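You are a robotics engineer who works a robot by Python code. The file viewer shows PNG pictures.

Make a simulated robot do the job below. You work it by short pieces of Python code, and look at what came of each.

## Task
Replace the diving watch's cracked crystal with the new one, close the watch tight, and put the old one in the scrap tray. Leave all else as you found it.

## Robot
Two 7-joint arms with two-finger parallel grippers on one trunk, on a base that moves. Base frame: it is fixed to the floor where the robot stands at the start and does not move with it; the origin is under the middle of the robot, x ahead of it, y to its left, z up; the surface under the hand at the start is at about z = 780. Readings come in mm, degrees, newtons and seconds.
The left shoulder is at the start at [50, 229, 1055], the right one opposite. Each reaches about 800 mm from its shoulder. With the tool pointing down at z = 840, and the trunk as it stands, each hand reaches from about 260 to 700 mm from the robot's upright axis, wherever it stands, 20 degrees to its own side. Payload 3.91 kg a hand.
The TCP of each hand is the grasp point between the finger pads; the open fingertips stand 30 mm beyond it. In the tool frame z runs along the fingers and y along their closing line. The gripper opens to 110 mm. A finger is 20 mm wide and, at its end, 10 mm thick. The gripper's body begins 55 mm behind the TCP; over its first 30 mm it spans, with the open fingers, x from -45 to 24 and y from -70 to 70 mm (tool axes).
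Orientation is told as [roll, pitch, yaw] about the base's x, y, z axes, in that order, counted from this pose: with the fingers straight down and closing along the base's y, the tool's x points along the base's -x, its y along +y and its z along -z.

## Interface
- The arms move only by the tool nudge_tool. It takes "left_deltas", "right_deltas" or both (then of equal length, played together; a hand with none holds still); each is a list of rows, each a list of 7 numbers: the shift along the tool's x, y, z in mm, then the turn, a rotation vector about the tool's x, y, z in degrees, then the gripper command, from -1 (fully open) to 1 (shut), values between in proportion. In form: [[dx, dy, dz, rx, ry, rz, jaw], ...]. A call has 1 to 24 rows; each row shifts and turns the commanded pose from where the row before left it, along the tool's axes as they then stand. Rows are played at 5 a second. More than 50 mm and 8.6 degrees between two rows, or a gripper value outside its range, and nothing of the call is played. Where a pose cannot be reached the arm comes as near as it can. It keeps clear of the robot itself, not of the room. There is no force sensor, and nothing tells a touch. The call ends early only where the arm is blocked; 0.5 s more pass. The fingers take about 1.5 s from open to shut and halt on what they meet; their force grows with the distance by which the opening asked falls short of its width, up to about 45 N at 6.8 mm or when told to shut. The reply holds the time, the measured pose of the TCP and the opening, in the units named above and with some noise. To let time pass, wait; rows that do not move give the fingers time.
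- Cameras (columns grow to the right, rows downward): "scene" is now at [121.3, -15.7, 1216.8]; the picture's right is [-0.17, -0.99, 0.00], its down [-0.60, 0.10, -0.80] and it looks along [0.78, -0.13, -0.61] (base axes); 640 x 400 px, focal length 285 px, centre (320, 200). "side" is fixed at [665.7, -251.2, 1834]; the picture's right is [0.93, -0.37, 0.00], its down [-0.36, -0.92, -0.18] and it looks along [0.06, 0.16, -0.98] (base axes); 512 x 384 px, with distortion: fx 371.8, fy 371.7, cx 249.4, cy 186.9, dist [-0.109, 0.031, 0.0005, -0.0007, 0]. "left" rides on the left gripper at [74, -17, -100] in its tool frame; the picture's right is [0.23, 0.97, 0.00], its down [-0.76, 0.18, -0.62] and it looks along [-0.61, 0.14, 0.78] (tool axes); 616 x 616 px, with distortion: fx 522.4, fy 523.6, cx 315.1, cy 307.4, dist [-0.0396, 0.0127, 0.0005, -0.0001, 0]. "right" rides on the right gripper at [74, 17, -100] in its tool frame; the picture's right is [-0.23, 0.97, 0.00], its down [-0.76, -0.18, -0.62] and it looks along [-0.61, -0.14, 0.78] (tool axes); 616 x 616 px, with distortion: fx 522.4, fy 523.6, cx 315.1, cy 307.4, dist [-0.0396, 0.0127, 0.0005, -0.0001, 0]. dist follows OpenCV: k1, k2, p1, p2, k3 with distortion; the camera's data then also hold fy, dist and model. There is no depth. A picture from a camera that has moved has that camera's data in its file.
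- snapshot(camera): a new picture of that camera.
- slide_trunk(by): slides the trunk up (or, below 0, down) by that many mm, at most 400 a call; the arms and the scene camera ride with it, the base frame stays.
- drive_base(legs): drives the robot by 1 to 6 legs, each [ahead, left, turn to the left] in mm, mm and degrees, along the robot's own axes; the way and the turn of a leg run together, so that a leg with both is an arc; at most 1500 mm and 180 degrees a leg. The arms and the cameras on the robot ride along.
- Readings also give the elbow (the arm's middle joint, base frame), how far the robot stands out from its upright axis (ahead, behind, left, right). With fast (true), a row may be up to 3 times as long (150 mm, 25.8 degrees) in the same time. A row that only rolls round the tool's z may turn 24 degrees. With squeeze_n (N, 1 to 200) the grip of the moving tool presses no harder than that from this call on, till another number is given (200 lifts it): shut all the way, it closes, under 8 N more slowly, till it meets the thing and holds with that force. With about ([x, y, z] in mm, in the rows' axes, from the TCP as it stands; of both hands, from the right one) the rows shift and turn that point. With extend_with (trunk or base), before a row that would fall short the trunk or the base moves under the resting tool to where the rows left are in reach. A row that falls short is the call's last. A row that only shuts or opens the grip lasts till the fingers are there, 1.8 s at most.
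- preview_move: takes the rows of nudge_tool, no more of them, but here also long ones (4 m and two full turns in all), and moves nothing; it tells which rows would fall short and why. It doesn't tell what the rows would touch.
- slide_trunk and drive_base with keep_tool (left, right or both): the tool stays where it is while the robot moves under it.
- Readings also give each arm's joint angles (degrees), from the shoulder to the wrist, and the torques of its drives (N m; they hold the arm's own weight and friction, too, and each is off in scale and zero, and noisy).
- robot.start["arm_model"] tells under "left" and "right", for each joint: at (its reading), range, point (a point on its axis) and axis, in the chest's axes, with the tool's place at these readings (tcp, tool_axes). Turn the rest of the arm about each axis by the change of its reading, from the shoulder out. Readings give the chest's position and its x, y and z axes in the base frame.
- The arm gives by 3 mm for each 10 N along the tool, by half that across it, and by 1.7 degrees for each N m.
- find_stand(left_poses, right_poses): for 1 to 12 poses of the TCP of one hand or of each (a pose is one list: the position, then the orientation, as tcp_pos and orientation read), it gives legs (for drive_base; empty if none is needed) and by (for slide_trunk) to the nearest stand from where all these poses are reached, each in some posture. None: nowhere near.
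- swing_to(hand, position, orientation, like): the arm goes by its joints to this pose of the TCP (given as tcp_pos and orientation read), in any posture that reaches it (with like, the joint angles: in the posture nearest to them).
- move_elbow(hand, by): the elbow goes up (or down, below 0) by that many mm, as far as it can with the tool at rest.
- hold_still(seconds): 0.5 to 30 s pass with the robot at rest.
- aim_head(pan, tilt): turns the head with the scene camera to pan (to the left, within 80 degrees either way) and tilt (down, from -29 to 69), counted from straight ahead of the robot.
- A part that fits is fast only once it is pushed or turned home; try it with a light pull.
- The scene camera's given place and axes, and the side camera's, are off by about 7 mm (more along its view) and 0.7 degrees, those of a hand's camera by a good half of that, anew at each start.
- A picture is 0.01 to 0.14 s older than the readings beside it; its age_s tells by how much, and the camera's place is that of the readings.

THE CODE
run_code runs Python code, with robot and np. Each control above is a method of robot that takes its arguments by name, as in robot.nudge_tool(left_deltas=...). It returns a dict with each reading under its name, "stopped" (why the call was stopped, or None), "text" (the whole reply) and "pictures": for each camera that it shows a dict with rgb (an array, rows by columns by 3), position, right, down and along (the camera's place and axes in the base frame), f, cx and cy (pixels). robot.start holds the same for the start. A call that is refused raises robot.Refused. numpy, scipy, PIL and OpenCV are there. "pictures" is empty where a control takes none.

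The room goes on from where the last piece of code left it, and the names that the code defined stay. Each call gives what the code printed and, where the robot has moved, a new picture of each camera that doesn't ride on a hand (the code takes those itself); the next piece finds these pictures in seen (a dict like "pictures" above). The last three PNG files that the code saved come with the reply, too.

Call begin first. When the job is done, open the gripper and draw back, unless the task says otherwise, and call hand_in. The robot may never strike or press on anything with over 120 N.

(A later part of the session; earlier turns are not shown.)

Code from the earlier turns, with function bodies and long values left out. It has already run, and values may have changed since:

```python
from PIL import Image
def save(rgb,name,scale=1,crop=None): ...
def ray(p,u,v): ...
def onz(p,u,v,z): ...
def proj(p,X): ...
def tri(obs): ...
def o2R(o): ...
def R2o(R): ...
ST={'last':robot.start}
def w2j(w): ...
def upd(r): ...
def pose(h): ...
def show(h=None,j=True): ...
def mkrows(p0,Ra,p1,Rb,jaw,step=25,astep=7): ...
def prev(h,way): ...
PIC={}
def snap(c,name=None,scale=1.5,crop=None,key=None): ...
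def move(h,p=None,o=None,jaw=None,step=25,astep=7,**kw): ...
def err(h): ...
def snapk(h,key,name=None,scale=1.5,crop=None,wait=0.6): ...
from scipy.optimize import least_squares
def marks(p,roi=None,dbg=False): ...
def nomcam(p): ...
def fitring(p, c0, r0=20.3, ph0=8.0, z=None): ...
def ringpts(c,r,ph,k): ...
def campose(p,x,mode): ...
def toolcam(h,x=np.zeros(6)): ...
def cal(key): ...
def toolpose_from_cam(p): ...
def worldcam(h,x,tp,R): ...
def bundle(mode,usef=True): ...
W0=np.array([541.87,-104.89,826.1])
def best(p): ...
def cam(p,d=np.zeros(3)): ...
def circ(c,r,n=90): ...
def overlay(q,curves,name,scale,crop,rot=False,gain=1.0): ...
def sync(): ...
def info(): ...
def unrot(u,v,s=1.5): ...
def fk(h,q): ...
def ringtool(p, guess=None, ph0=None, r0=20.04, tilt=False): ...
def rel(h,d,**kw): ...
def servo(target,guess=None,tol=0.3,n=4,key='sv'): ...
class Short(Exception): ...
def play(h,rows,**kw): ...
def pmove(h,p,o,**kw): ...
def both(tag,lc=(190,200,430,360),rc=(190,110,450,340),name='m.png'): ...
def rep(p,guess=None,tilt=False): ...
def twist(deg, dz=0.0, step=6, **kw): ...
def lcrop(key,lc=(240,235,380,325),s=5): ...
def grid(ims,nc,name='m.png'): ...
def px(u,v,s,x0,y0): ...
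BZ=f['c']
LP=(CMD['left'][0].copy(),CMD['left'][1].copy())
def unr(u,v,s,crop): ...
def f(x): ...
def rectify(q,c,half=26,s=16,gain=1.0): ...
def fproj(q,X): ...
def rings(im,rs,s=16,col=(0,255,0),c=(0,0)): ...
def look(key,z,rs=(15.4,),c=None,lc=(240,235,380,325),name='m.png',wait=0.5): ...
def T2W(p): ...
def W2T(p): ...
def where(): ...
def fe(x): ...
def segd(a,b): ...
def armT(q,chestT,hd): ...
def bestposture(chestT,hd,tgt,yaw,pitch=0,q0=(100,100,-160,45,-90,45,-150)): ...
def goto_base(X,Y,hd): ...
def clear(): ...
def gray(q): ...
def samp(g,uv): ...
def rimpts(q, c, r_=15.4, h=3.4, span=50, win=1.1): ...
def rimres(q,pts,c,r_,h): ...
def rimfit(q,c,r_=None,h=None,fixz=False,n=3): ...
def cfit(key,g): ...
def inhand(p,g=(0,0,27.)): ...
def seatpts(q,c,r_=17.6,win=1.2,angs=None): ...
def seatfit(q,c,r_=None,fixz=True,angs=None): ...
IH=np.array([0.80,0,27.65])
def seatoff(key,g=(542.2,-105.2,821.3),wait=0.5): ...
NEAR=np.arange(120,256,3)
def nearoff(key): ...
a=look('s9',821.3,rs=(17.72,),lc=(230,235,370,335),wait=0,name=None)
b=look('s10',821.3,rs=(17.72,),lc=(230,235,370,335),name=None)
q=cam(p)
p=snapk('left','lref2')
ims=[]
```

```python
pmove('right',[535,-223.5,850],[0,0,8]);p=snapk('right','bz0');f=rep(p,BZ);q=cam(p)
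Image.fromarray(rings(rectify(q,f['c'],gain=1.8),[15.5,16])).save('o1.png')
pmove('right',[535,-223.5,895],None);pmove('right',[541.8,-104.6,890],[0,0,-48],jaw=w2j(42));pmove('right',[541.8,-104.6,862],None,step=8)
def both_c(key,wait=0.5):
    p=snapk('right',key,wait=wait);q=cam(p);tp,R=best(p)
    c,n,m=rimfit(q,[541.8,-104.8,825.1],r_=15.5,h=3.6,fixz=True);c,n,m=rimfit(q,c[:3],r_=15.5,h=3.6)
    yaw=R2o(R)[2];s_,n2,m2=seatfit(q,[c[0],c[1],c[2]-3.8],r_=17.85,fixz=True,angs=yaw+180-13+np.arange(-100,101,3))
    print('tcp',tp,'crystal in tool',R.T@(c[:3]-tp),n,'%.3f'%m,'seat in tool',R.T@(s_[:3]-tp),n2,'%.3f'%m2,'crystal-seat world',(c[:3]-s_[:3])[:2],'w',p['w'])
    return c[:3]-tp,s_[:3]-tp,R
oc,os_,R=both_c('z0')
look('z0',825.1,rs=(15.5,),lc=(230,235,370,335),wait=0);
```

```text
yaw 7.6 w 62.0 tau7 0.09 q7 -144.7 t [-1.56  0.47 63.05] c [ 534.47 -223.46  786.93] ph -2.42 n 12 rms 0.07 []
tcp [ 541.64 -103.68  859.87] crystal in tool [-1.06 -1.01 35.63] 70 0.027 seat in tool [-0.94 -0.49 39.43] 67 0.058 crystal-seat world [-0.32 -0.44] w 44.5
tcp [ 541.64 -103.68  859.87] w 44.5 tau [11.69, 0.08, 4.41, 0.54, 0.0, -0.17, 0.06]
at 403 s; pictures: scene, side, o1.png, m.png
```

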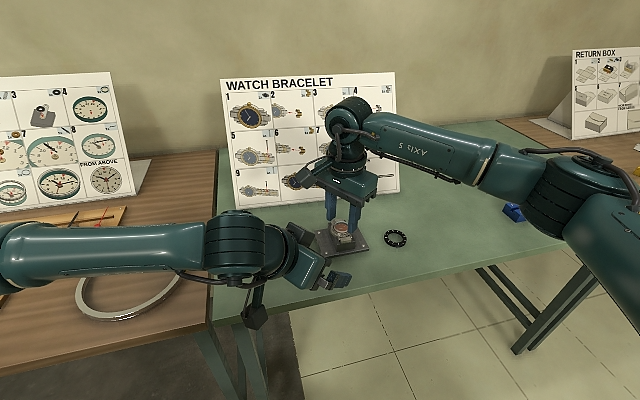

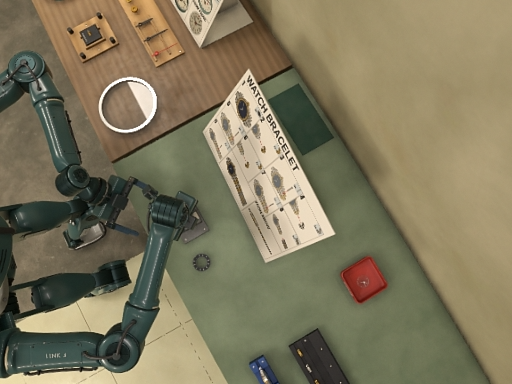

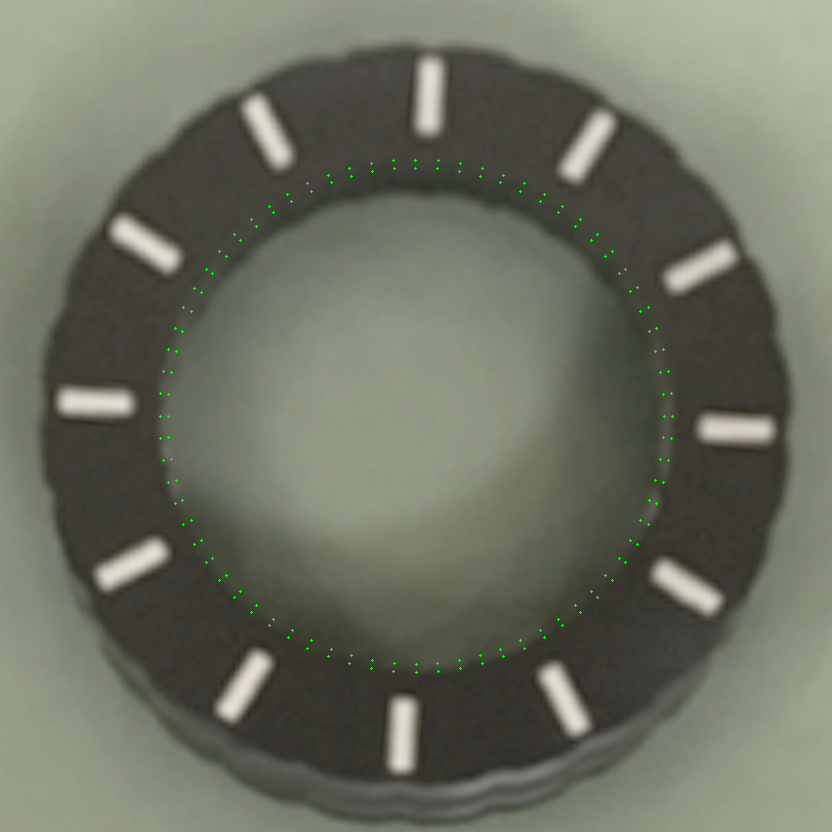

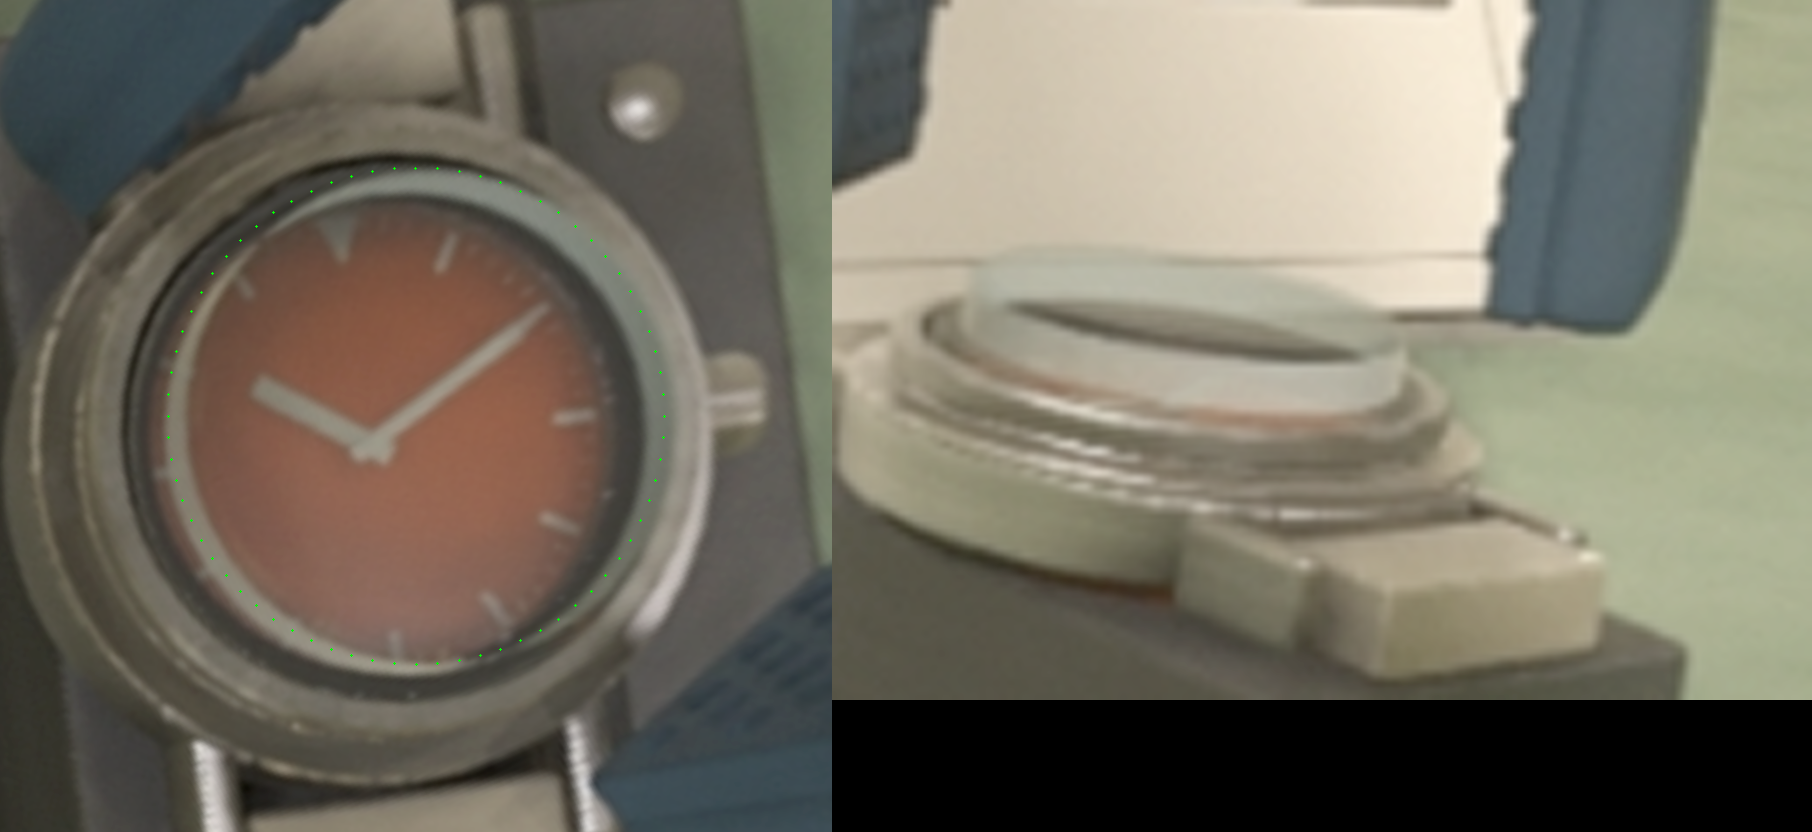

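```python
e=os_-[0,0,-31.7];rel('right',e*[1,1,0.7],step=2);oc,os_,R=both_c('z1')
for i in range(5):
    st=R.T@os_
    if abs(st[1])<0.13 and abs(st[0])<1.5 and 31.1<st[2]<32.1: break
    d=np.array([st[0]*0.5 if abs(st[0])>0.8 else 0,st[1]*0.8,(st[2]-31.6) if abs(st[2]-31.6)>0.3 else 0]);assert np.abs(d).max()<4
    rel('right',R@d,step=1.5);oc,os_,R=both_c('z1')
look('z1',825.1,rs=(15.5,),lc=(230,235,370,335),wait=0);
```

```text
tcp [ 541.56 -104.22  854.89] crystal in tool [-0.54 -1.14 30.45] 69 0.024 seat in tool [-0.44 -0.63 34.25] 67 0.051 crystal-seat world [-0.33 -0.42] w 42.5
tcp [ 542.17 -105.39  853.35] crystal in tool [ 0.21 -0.36 28.32] 72 0.026 seat in tool [ 0.3   0.14 32.12] 67 0.050 crystal-seat world [-0.32 -0.4 ] w 42.5
tcp [ 542.09 -105.25  852.28] crystal in tool [ 0.27 -0.33 27.15] 74 0.030 seat in tool [ 0.36  0.19 30.95] 67 0.075 crystal-seat world [-0.34 -0.41] w 42.5
tcp [ 541.82 -105.32  853.69] crystal in tool [ 0.22 -0.34 28.31] 71 0.034 seat in tool [ 0.34  0.15 32.11] 67 0.040 crystal-seat world [-0.3  -0.41] w 42.5
tcp [ 541.82 -105.37  853.69] crystal in tool [ 0.23 -0.34 28.3 ] 70 0.029 seat in tool [ 0.34  0.16 32.1 ] 67 0.049 crystal-seat world [-0.31 -0.42] w 42.5
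tcp [ 542.3  -104.97  852.21] crystal in tool [-0.15 -0.8  27.79] 74 0.027 seat in tool [-0.1  -0.24 31.59] 67 0.066 crystal-seat world [-0.39 -0.42] w 42.5
tcp [ 542.3  -104.97  852.21] w 42.5 tau [11.21, 0.99, 4.17, 0.5, -0.1, -0.19, 0.12]
at 410 s; pictures: scene, side, m.png
```

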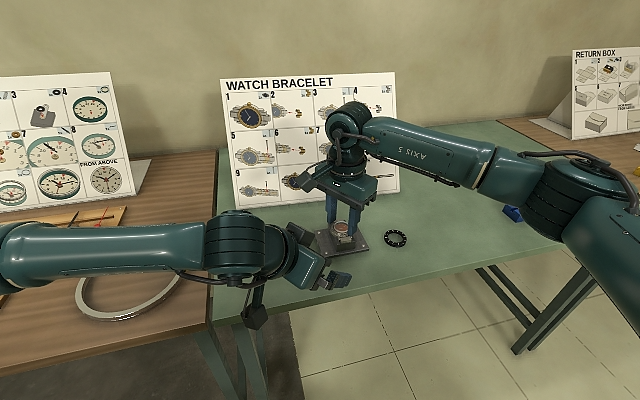

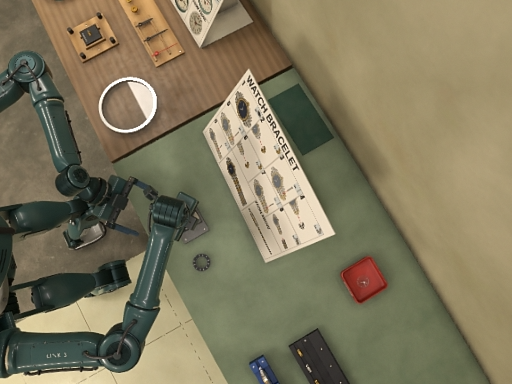

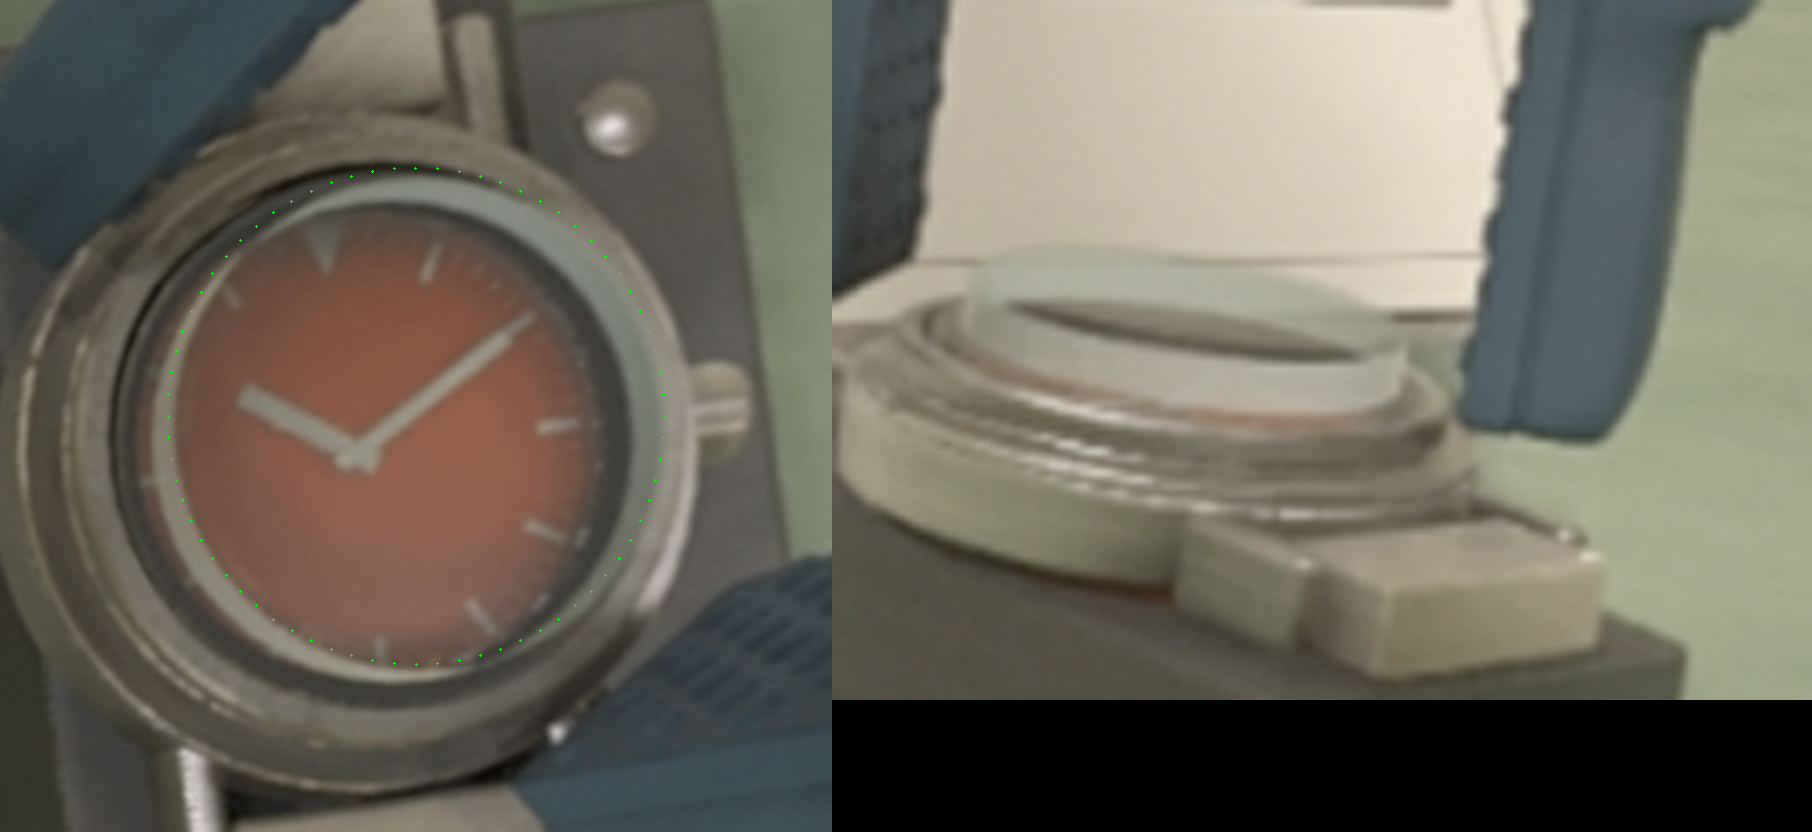

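```python
rel('right',R@np.array([0,-0.15,0]));oc,os_,R=both_c('z2')
st=R.T@os_
if abs(st[1])<0.3 and 30.7<st[2]<32.3:
    play('right',[[0,0,0,0,0,0,w2j(35)]]);play('right',[[0,0,0,0,0,0,1]],squeeze_n=5);both_c('z3',wait=1.2)
    play('right',[[0,0,0,0,0,0,w2j(42)]]);both_c('z4',wait=1.0)
    look('z4',825.1,rs=(15.5,),lc=(230,235,370,335),wait=0)
```

```text
tcp [ 542.34 -105.07  852.11] crystal in tool [-0.09 -0.72 27.68] 76 0.034 seat in tool [-0.02 -0.18 31.48] 67 0.063 crystal-seat world [-0.37 -0.41] w 42.5
tcp [ 542.33 -105.08  852.01] crystal in tool [-0.14 -0.07 27.87] 77 0.034 seat in tool [-0.07 -0.28 31.67] 43 0.035 crystal-seat world [0.19 0.09] w 30.2
tcp [ 542.33 -105.08  852.01] crystal in tool [-0.13 -0.04 27.69] 76 0.030 seat in tool [ 0.   -0.18 31.49] 67 0.039 crystal-seat world [ 0.18 -0.  ] w 41.9
tcp [ 542.33 -105.08  852.01] w 41.9 tau [11.02, 1.13, 4.13, 0.52, -0.13, -0.16, 0.05]
at 415 s; pictures: scene, side, m.png
```

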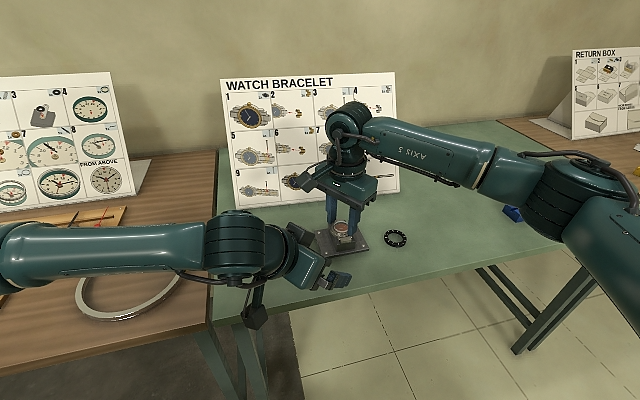

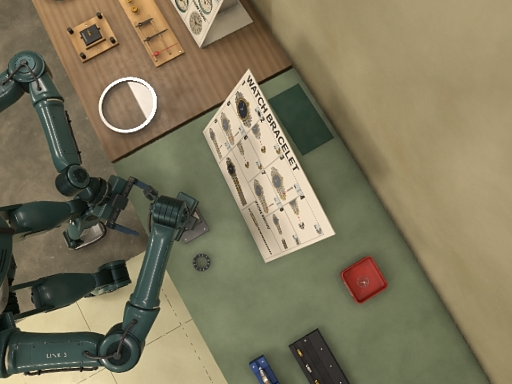

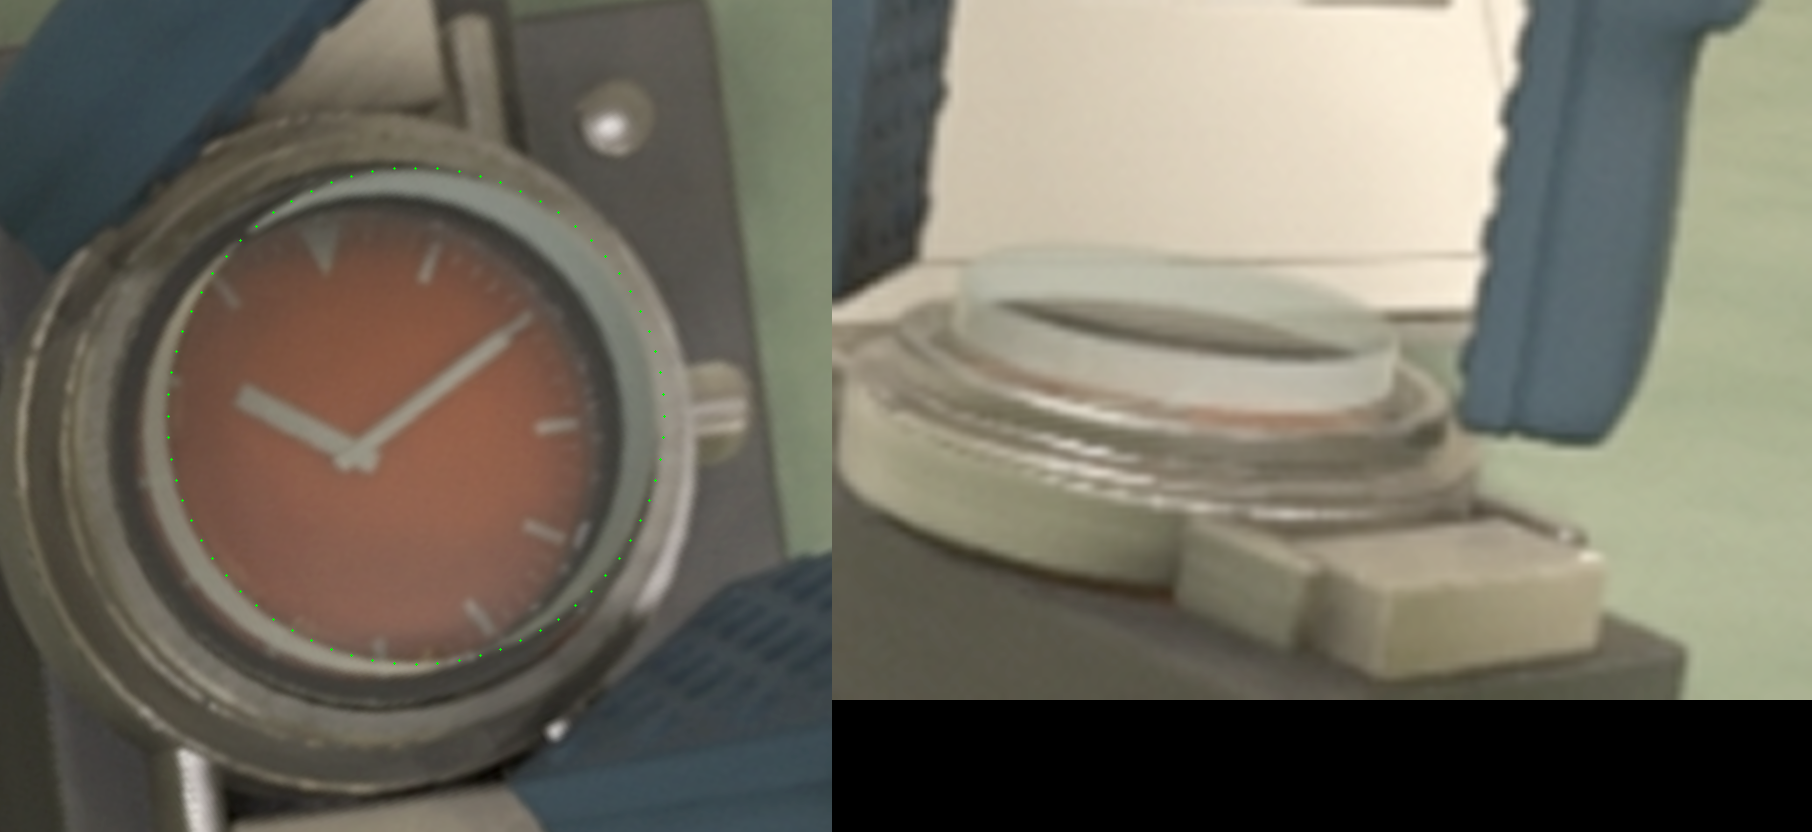

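```python
rel('right',[0,0,10],step=3);rel('right',[0,0,30])
pmove('right',[535,-223.5,892],[0,0,8],jaw=w2j(62));pmove('right',[535,-223.5,830],None,step=15)
p=snapk('right','bz1');f=rep(p,BZ);assert f['n']>=9 and np.abs(f['off'][:2]).max()<5
rel('right',f['off']-[0,0,-33],step=4)
f=servo([0,0,-25.7],guess=BZ,n=4,tol=0.4);show('right')
save(PIC['sv']['rgb'][::-1,::-1],'m.png',1.5)
```

```text
yaw 7.7 w 61.9 tau7 0.07 q7 -144.6 t [-0.47 -2.21 42.85] c [ 535.79 -223.24  786.61] ph -2.48 n 12 rms 0.07 []
off [  0.15   1.05 -33.06] c [ 535.5  -223.7   786.73] ph -2.33 n 12 rms 0.10
off [ -0.02   0.41 -25.98] c [ 534.82 -223.2   786.71] ph -2.31 n 12 rms 0.10
off [ -0.1   -0.52 -24.89] c [ 536.21 -222.88  786.8 ] ph -2.50 n 12 rms 0.08
off [ -0.01   0.49 -26.02] c [ 535.46 -222.78  786.24] ph -2.35 n 12 rms 0.10
right t 425.5 [535.3, -224.1, 813.4] [-0.2, 0.0, 7.7] w 61.9 stopped None
   q [77.7, 41.2, -81.6, 83.3, -99.3, 89.3, -145.2] tau [10.45, 1.71, 3.81, 0.65, -0.09, -0.14, 0.06] elb [302.2, -411.4, 1011.6]
at 426 s; pictures: scene, side, m.png
```

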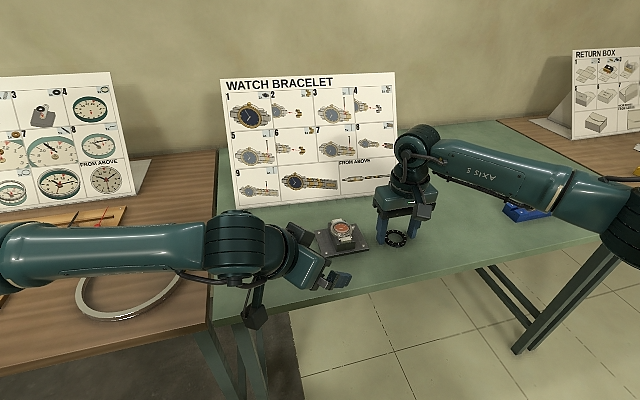

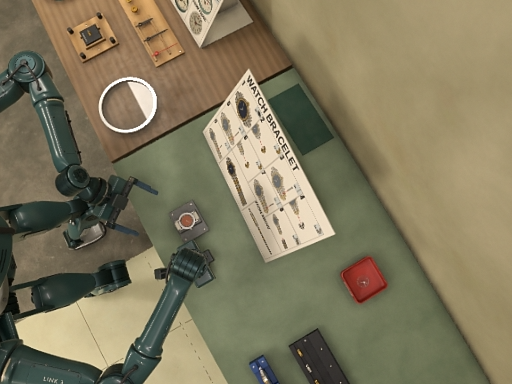

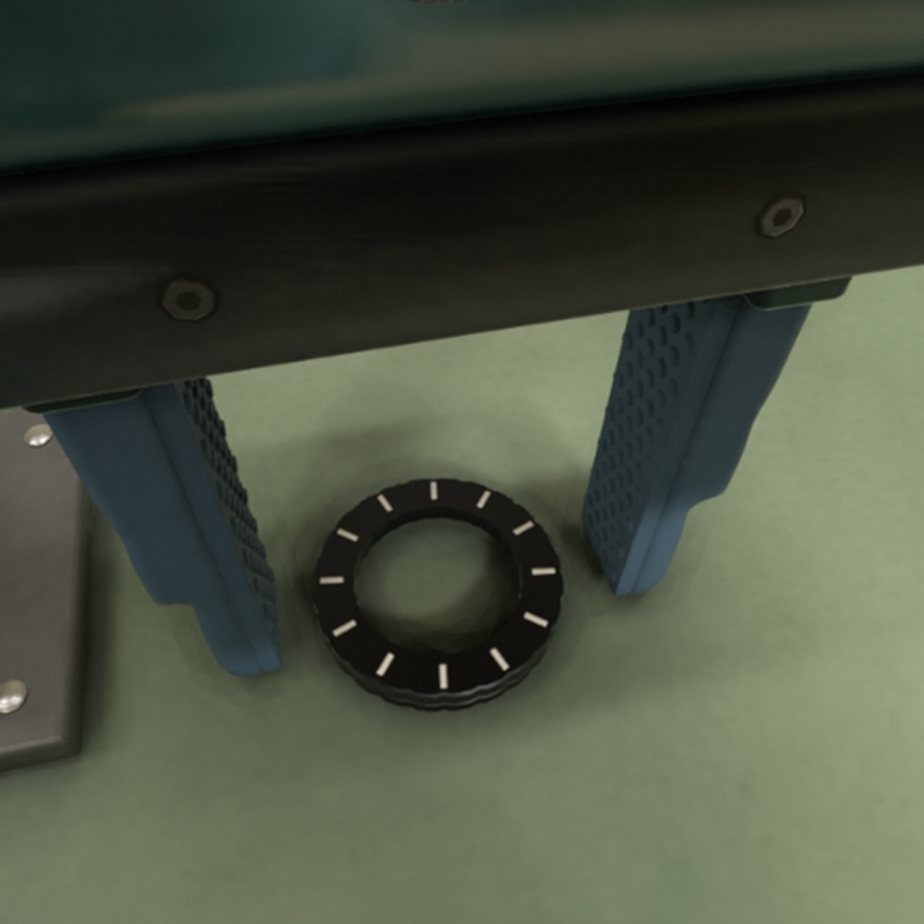

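```python
play('right',[[0,0,0,0,0,0,w2j(51)]]);play('right',[[0,0,0,0,0,0,1]],squeeze_n=30);p=snapk('right','bz2',wait=0.8);rep(p,BZ,tilt=True)
rel('right',[0,0,12],step=4);p=snapk('right','bz3');f=rep(p,BZ+[0,0,12],tilt=True);IB=f['t']
pmove('right',[535,-223.5,892],None,step=20);pmove('right',[542,-104.8,892],[0,0,18],step=20);pmove('right',[542,-104.8,875],None,step=8)
p=snapk('right','bz4');f=rep(p,best(p)[0]-[0,0,26],tilt=True);err('right')
look('bz4',825.1,rs=(15.5,),lc=(230,235,370,350),wait=0);
```

```text
yaw 7.9 w 46.4 tau7 0.02 q7 -145.2 t [-0.3  -0.07 26.64] c [ 535.73 -223.35  785.82] ph -2.41 n 12 rms 0.29 [ 0.12 -0.19]
yaw 7.8 w 46.4 tau7 0.04 q7 -145.2 t [-0.31 -0.07 26.66] c [ 537.22 -224.23  797.53] ph -2.47 n 12 rms 0.33 [ 0.15 -0.33]
yaw 18.0 w 46.4 tau7 0.05 q7 -144.8 t [-0.04 -0.01 26.21] c [ 542.87 -104.73  848.47] ph 7.77 n 11 rms 0.21 [ 0.21 -0.23]
right cmd [ 542.  -104.8  875. ] [ 0.  0. 18.] meas-cmd [ 0.9 -0.5  0.1] [-0.  -0.   0.1]
tcp [ 542.81 -104.68  874.68] w 46.4 tau [10.84, 1.35, 4.49, -0.2, -0.12, -0.2, 0.05]
at 434 s; pictures: scene, side, m.png
```

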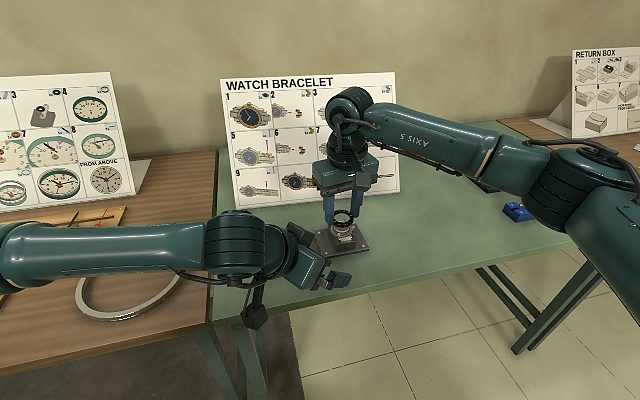

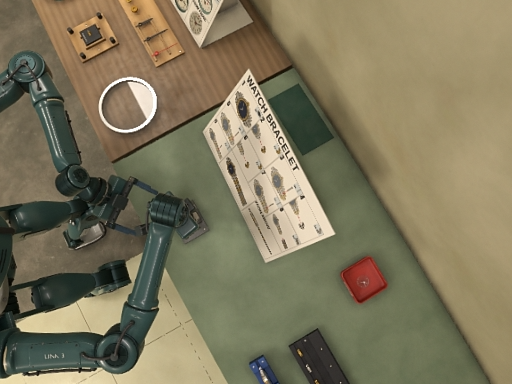

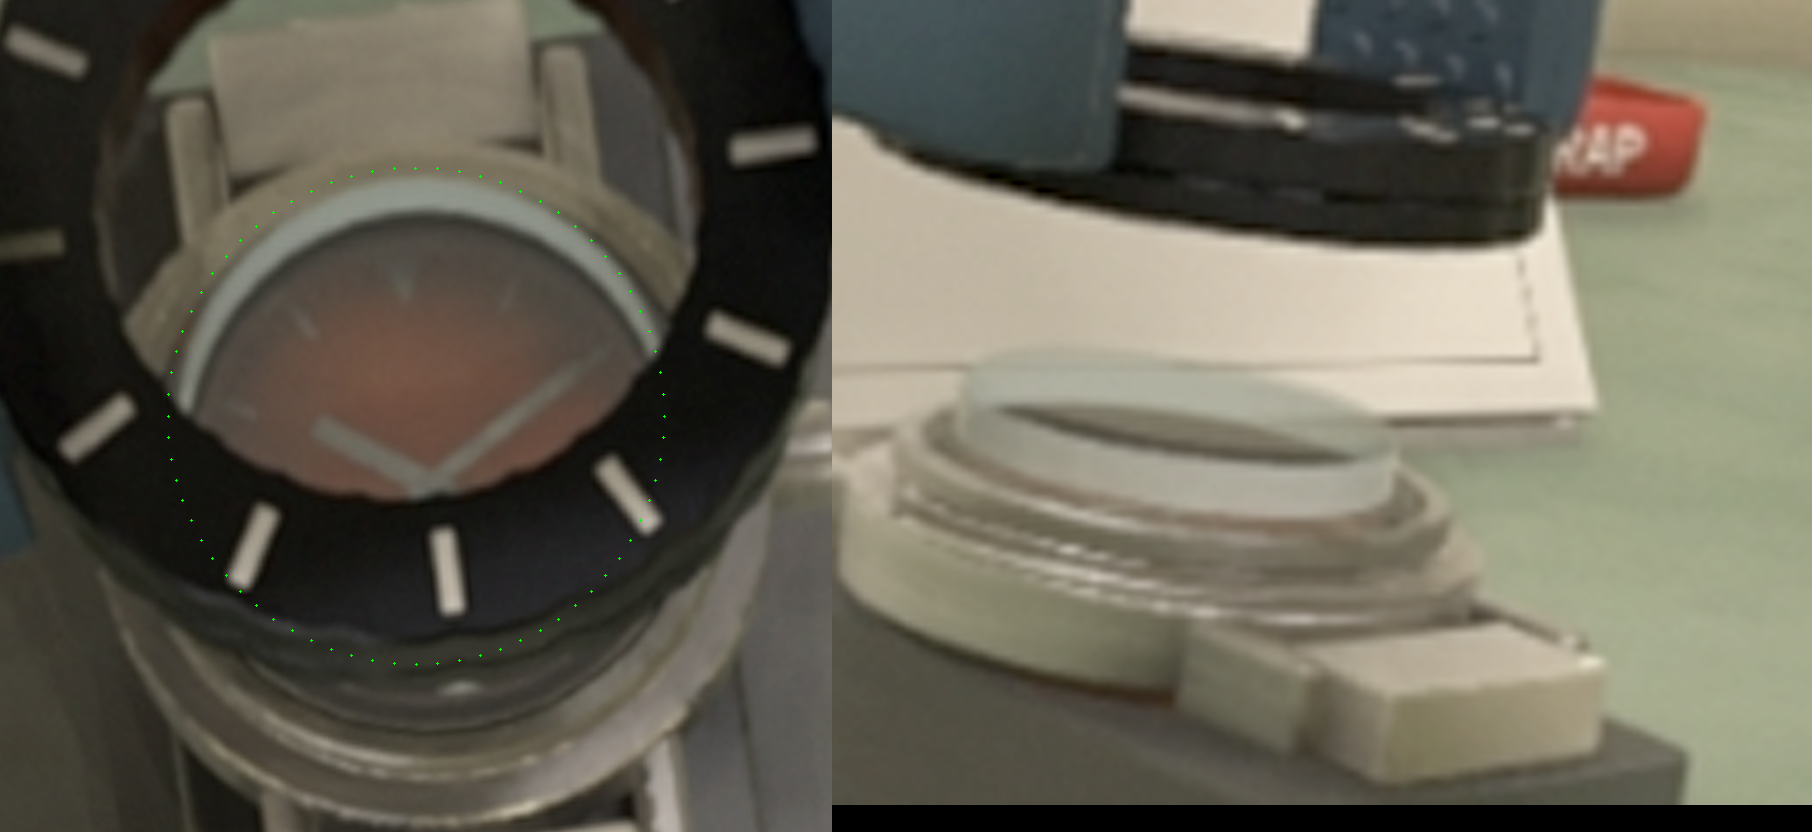

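```python
IB=np.array([-0.05,0,26.15])
def faroff(key):
    p=snapk('right',key);q=cam(p);tp,R=best(p);x=np.array([tp[0],tp[1],825.1])
    for it in range(4):
        pts=rimpts(q,x,15.5,3.6,span=60,win=1.3 if it<2 else 0.6)
        d=x[:2]-q['position'][:2];Wp=np.array([onz(q,u,v,825.1) for u,v,b in pts]);pts=pts[(Wp[:,:2]-x[:2])@d>0]
        s=least_squares(lambda y:rimres(q,pts,[y[0],y[1],825.1],15.5,3.6),x[:2],loss='cauchy',f_scale=0.08);x[:2]=s.x
    e=x-[0.15,0,0]-(tp+R@IB)
    print('tcp',tp,R2o(R),'seat-bezel',e,len(pts),'%.3f'%np.median(np.abs(s.fun)),'tau',ST['last']['right_joint torques'])
    return e
e=faroff('y0')
rel('right',[e[0],e[1],-8],step=3);e=faroff('y1')
rel('right',[e[0]*.7,e[1]*.7,-5],step=2);e=faroff('y2')
look('y2',825.1,rs=(15.5,),lc=(230,235,370,350),wait=0);
```

```text
tcp [ 542.79 -104.73  874.62] [-0.11  0.   18.03] seat-bezel [ -0.83  -0.58 -23.37] 42 0.036 tau [11.26, 1.08, 4.37, 0.65, -0.09, -0.17, 0.08]
tcp [ 541.5  -105.16  867.16] [-0.07 -0.07 17.97] seat-bezel [  0.16   0.45 -15.91] 42 0.039 tau [11.54, 0.53, 4.25, 0.27, 0.04, -0.08, 0.07]
tcp [ 542.5  -105.01  861.17] [-0.09 -0.01 17.94] seat-bezel [-0.39 -0.69 -9.92] 42 0.045 tau [11.32, 2.28, 4.21, 0.47, -0.08, -0.14, 0.09]
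tcp [ 542.5  -105.01  861.17] w 46.4 tau [11.32, 2.28, 4.21, 0.47, -0.08, -0.14, 0.09]
at 437 s; pictures: scene, side, m.png
```

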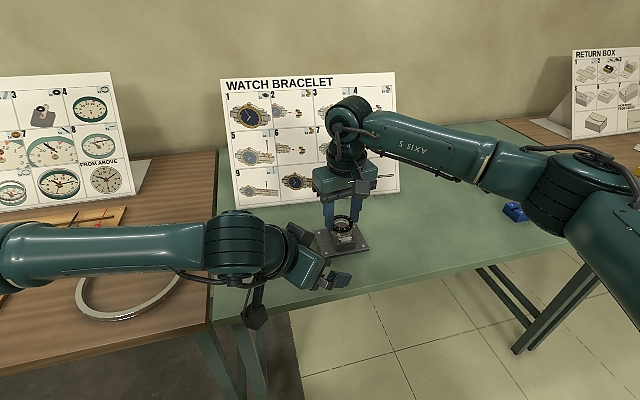

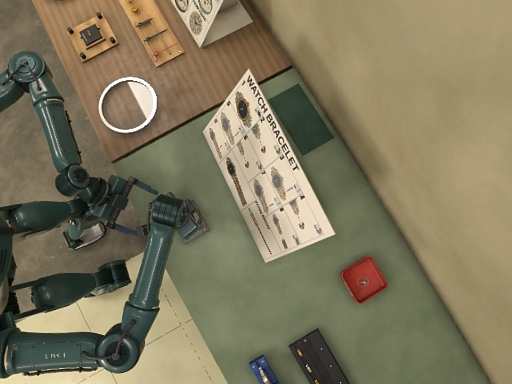

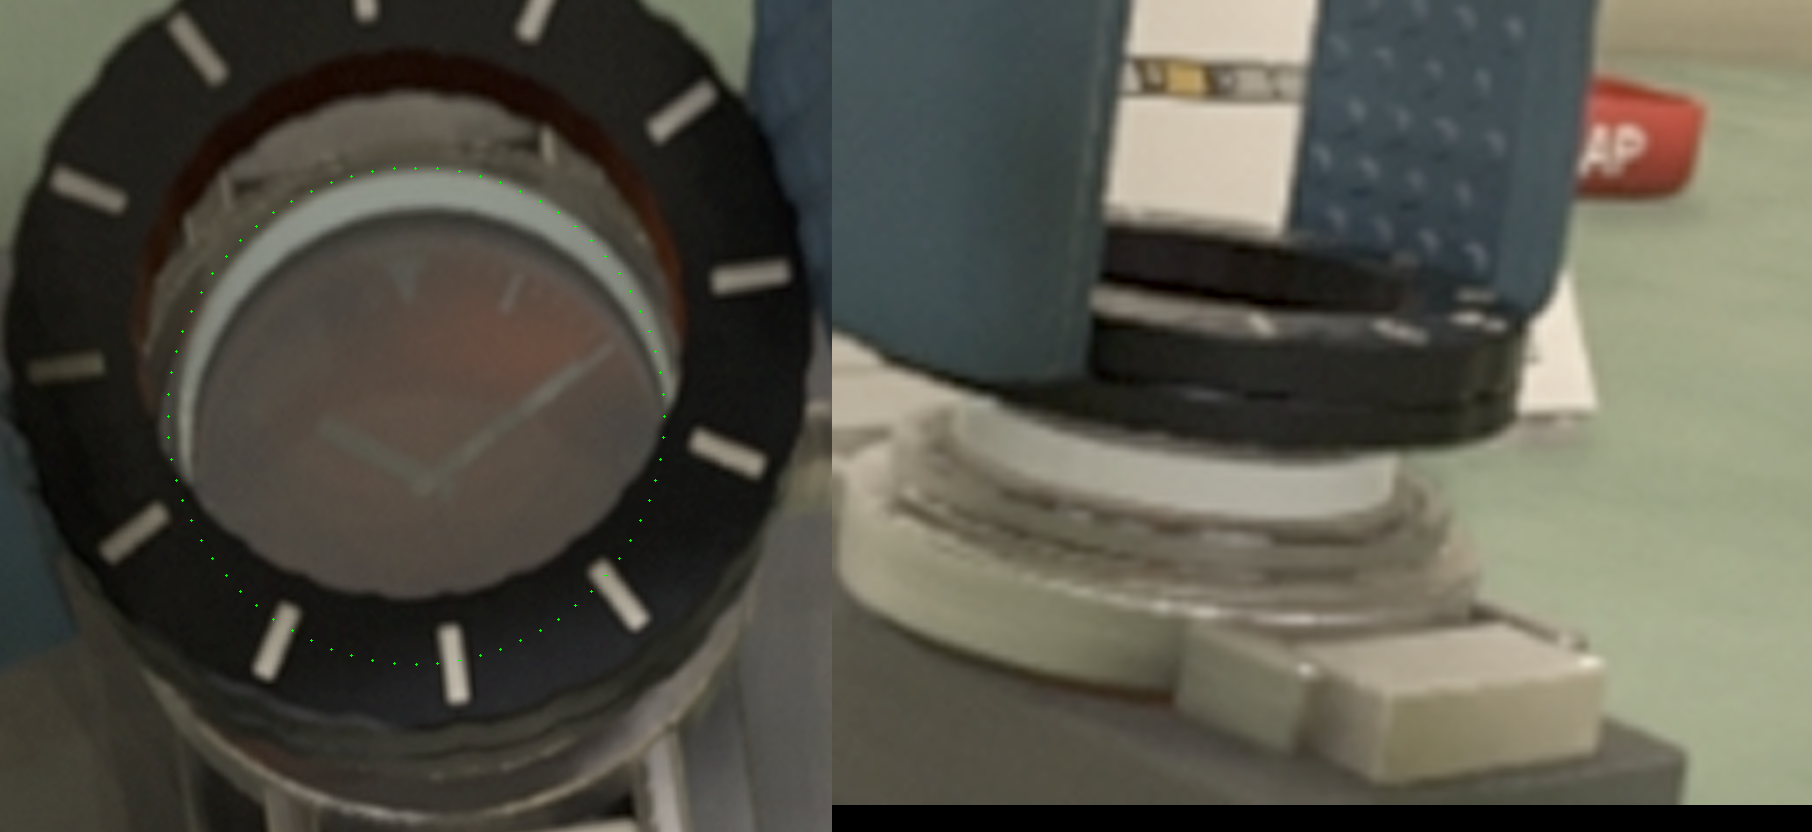

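```python
rel('right',[-0.2,-0.35,-2.5],step=1.3);e=faroff('y3')
rel('right',[e[0]*.5,e[1]*.5,-2],step=1);e=faroff('y4')
look('y4',825.1,rs=(15.5,),lc=(230,235,370,350),wait=0);
```

```text
tcp [ 541.4  -104.96  858.53] [-0.16  0.07 17.98] seat-bezel [-0.54 -0.69 -7.28] 42 0.061 tau [11.47, 0.91, 4.06, 0.58, -0.03, -0.13, 0.08]
tcp [ 540.58 -104.82  856.56] [-0.02 -0.02 18.05] seat-bezel [ 0.76  0.38 -5.31] 42 0.071 tau [11.5, 0.91, 3.97, 0.31, -0.05, -0.16, 0.15]
tcp [ 540.58 -104.82  856.56] w 46.4 tau [11.5, 0.91, 3.97, 0.31, -0.05, -0.16, 0.15]
at 440 s; pictures: scene, side, m.png
```

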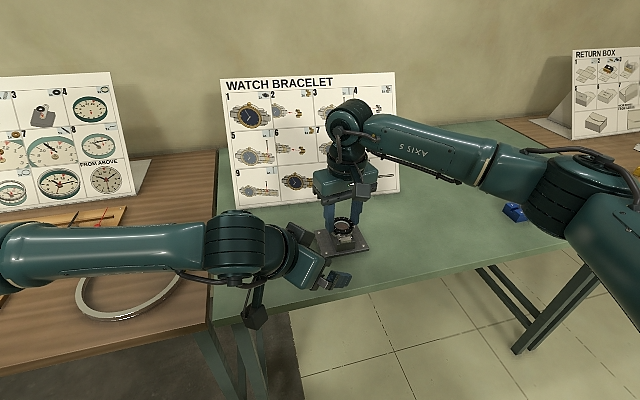

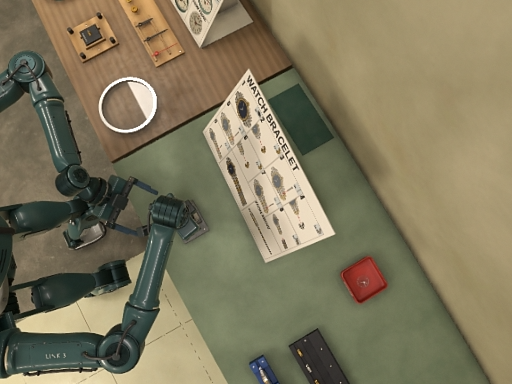

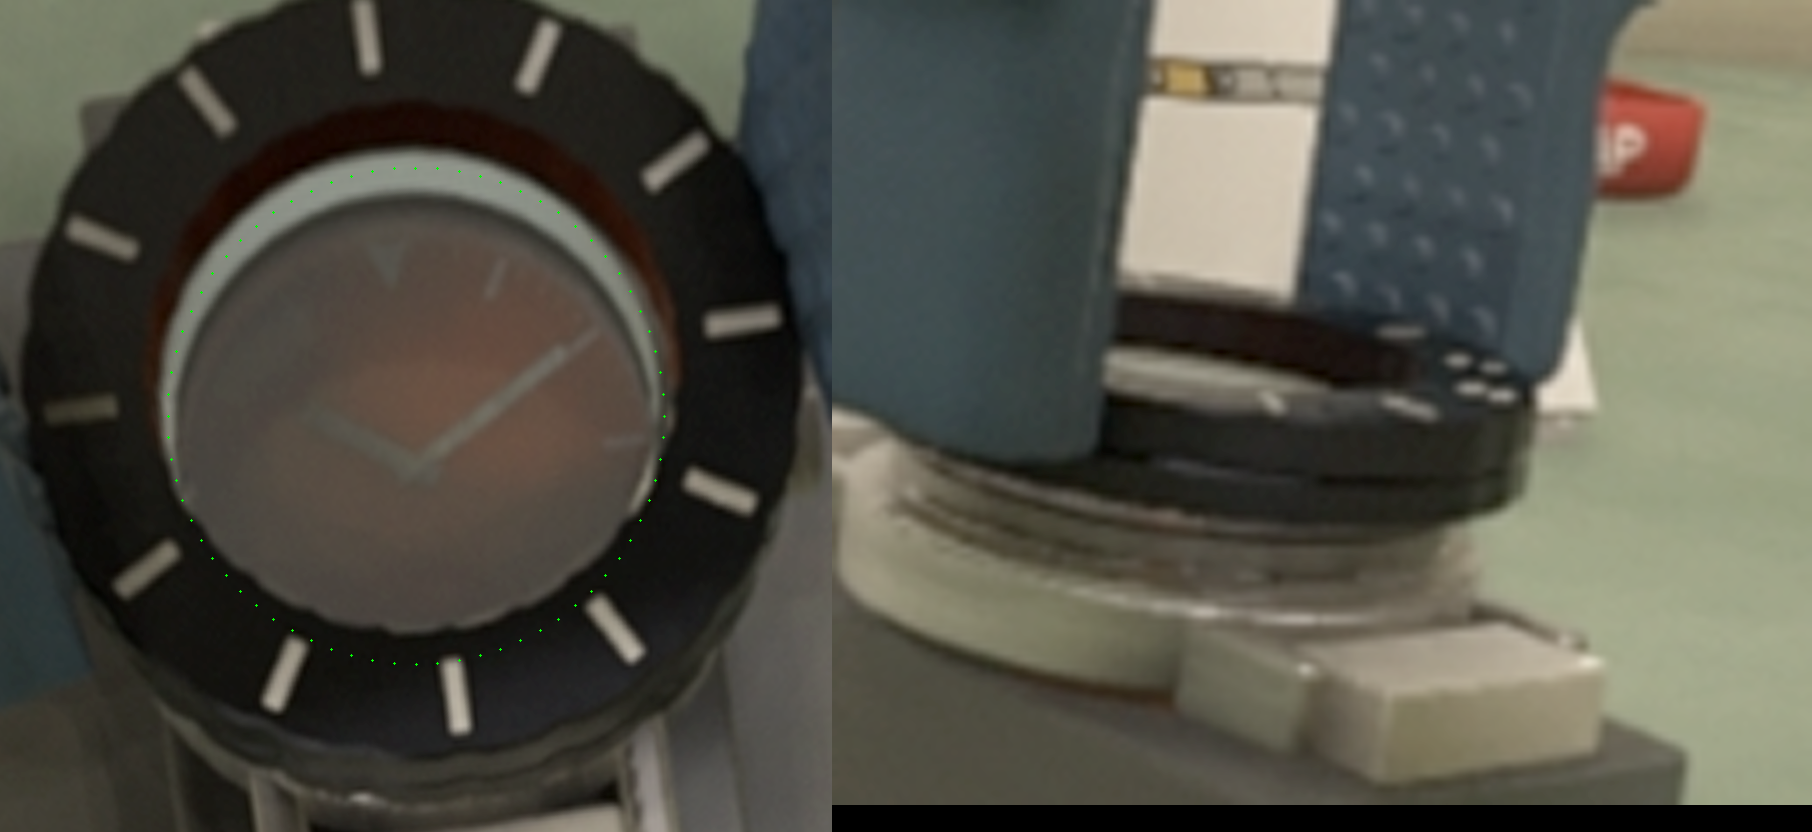

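```python
for i in range(8):
    if np.hypot(e[0],e[1])<0.35: break
    d=np.clip(e[:2]*0.35,-0.25,0.25);rel('right',[d[0],d[1],0]);e=faroff('y5')
look('y5',825.1,rs=(15.5,),lc=(230,235,370,350),wait=0);
```

```text
tcp [ 541.7  -105.3   857.29] [-0.02  0.03 18.04] seat-bezel [ 0.18  0.35 -6.04] 42 0.070 tau [11.18, 1.74, 4.29, 0.28, -0.04, -0.23, 0.06]
tcp [ 541.69 -105.41  857.18] [-0.03  0.03 18.03] seat-bezel [ 0.15  0.49 -5.93] 42 0.065 tau [11.38, 1.18, 4.47, 0.62, 0.04, -0.15, 0.07]
tcp [ 541.69 -105.36  857.18] [-0.03  0.03 18.03] seat-bezel [ 0.14  0.48 -5.93] 42 0.061 tau [11.4, 0.86, 4.42, 0.29, -0.06, -0.12, 0.03]
tcp [ 541.69 -105.35  857.18] [-0.02  0.03 18.04] seat-bezel [ 0.16  0.46 -5.93] 42 0.083 tau [11.5, 0.8, 4.48, 0.27, -0.1, -0.19, 0.11]
tcp [ 541.54 -104.16  855.93] [-0.02  0.04 18.03] seat-bezel [-0.27 -0.07 -4.68] 42 0.071 tau [11.48, 1.26, 4.25, 0.65, -0.06, -0.15, 0.1]
tcp [ 541.54 -104.16  855.93] w 46.4 tau [11.48, 1.26, 4.25, 0.65, -0.06, -0.15, 0.1]
at 445 s; pictures: scene, side, m.png
```

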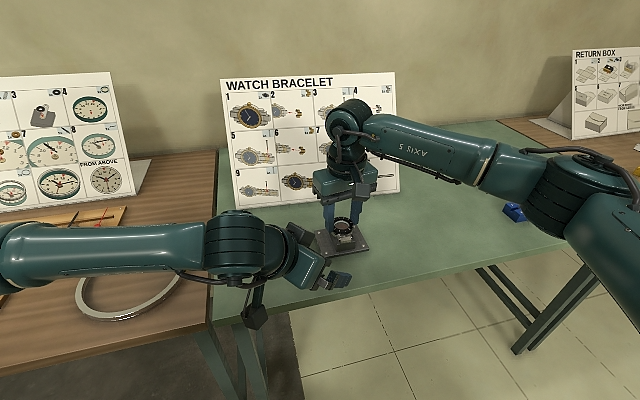

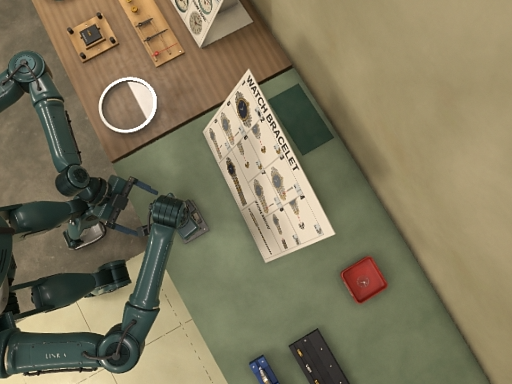

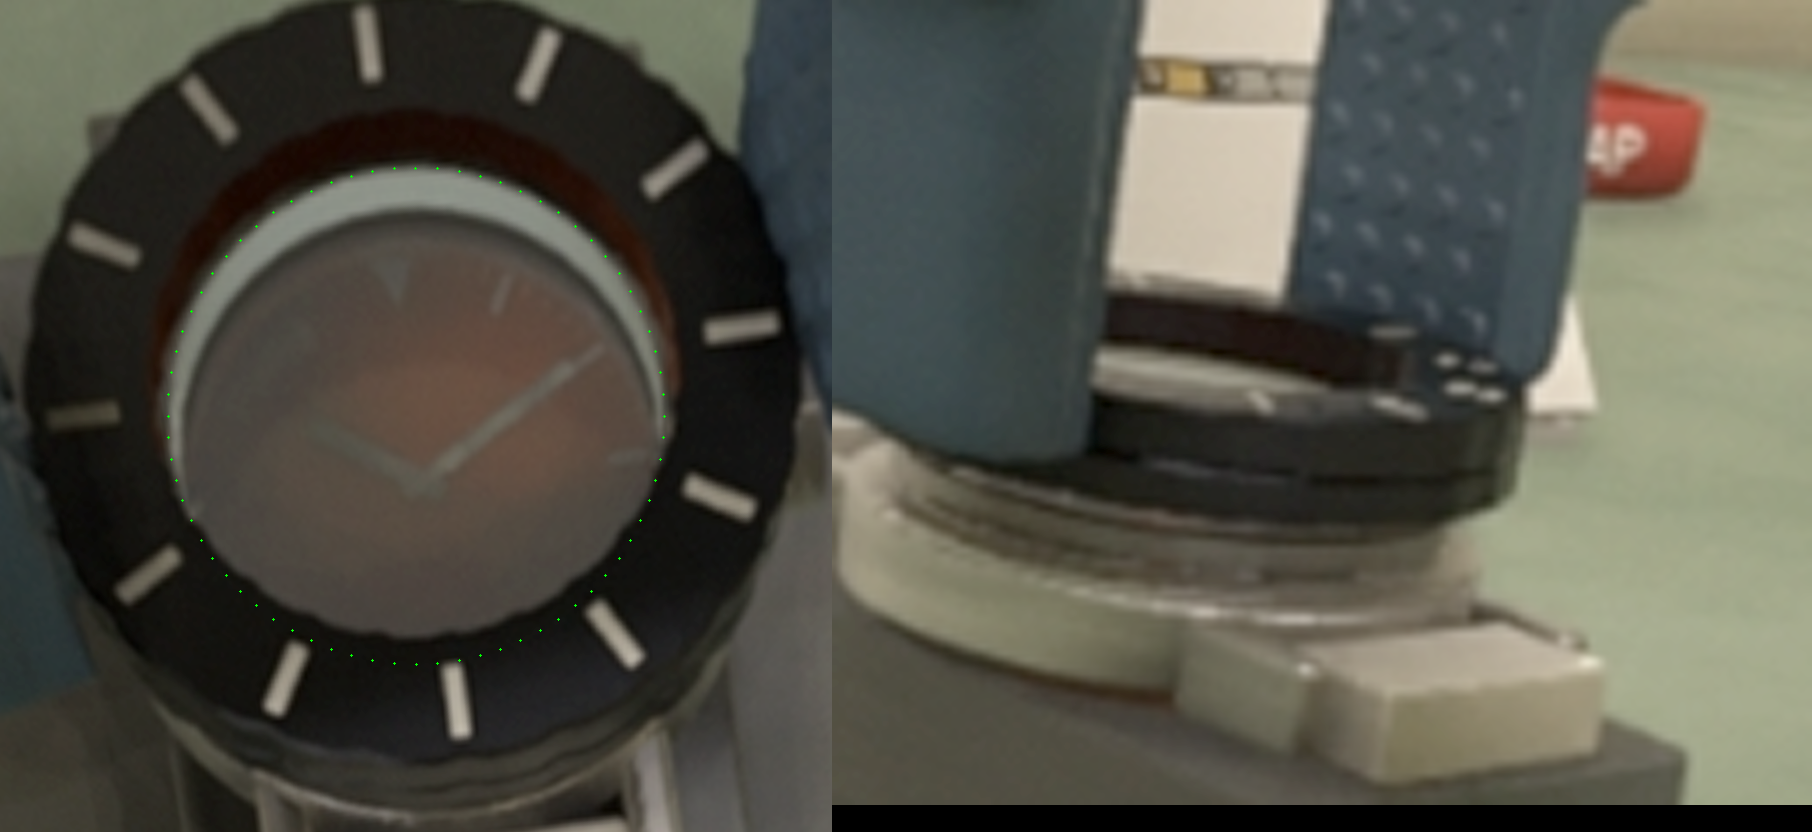

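```python
ims=[];LC=(232,238,378,330)
for i in range(4):
    rel('right',[0,0,-1.1]);e=faroff('y6');ims.append(lcrop('ly%d'%i,LC))
grid(ims,2)
```

```text
tcp [ 542.31 -104.41  855.68] [-0.06 -0.03 17.97] seat-bezel [ 0.39  0.12 -4.43] 42 0.092 tau [11.33, 1.3, 3.86, 0.23, -0.09, -0.16, 0.03]
tcp [ 541.52 -105.51  854.56] [-0.04  0.07 18.  ] seat-bezel [ 0.21  0.05 -3.31] 42 0.075 tau [11.42, 1.06, 4.71, 0.63, -0.06, -0.17, 0.03]
tcp [ 541.67 -104.7   854.58] [-0.09 -0.02 17.88] seat-bezel [ 0.24  0.05 -3.33] 42 0.075 tau [10.35, -0.26, 3.79, 0.22, 0.09, -0.4, 0.1]
tcp [ 541.08 -104.51  854.31] [-0.03 -0.24 17.92] seat-bezel [ 0.09  0.03 -3.06] 42 0.062 tau [9.66, 0.73, 3.47, 0.91, 0.27, -0.08, 0.1]
at 449 s; pictures: scene, side, m.png
```

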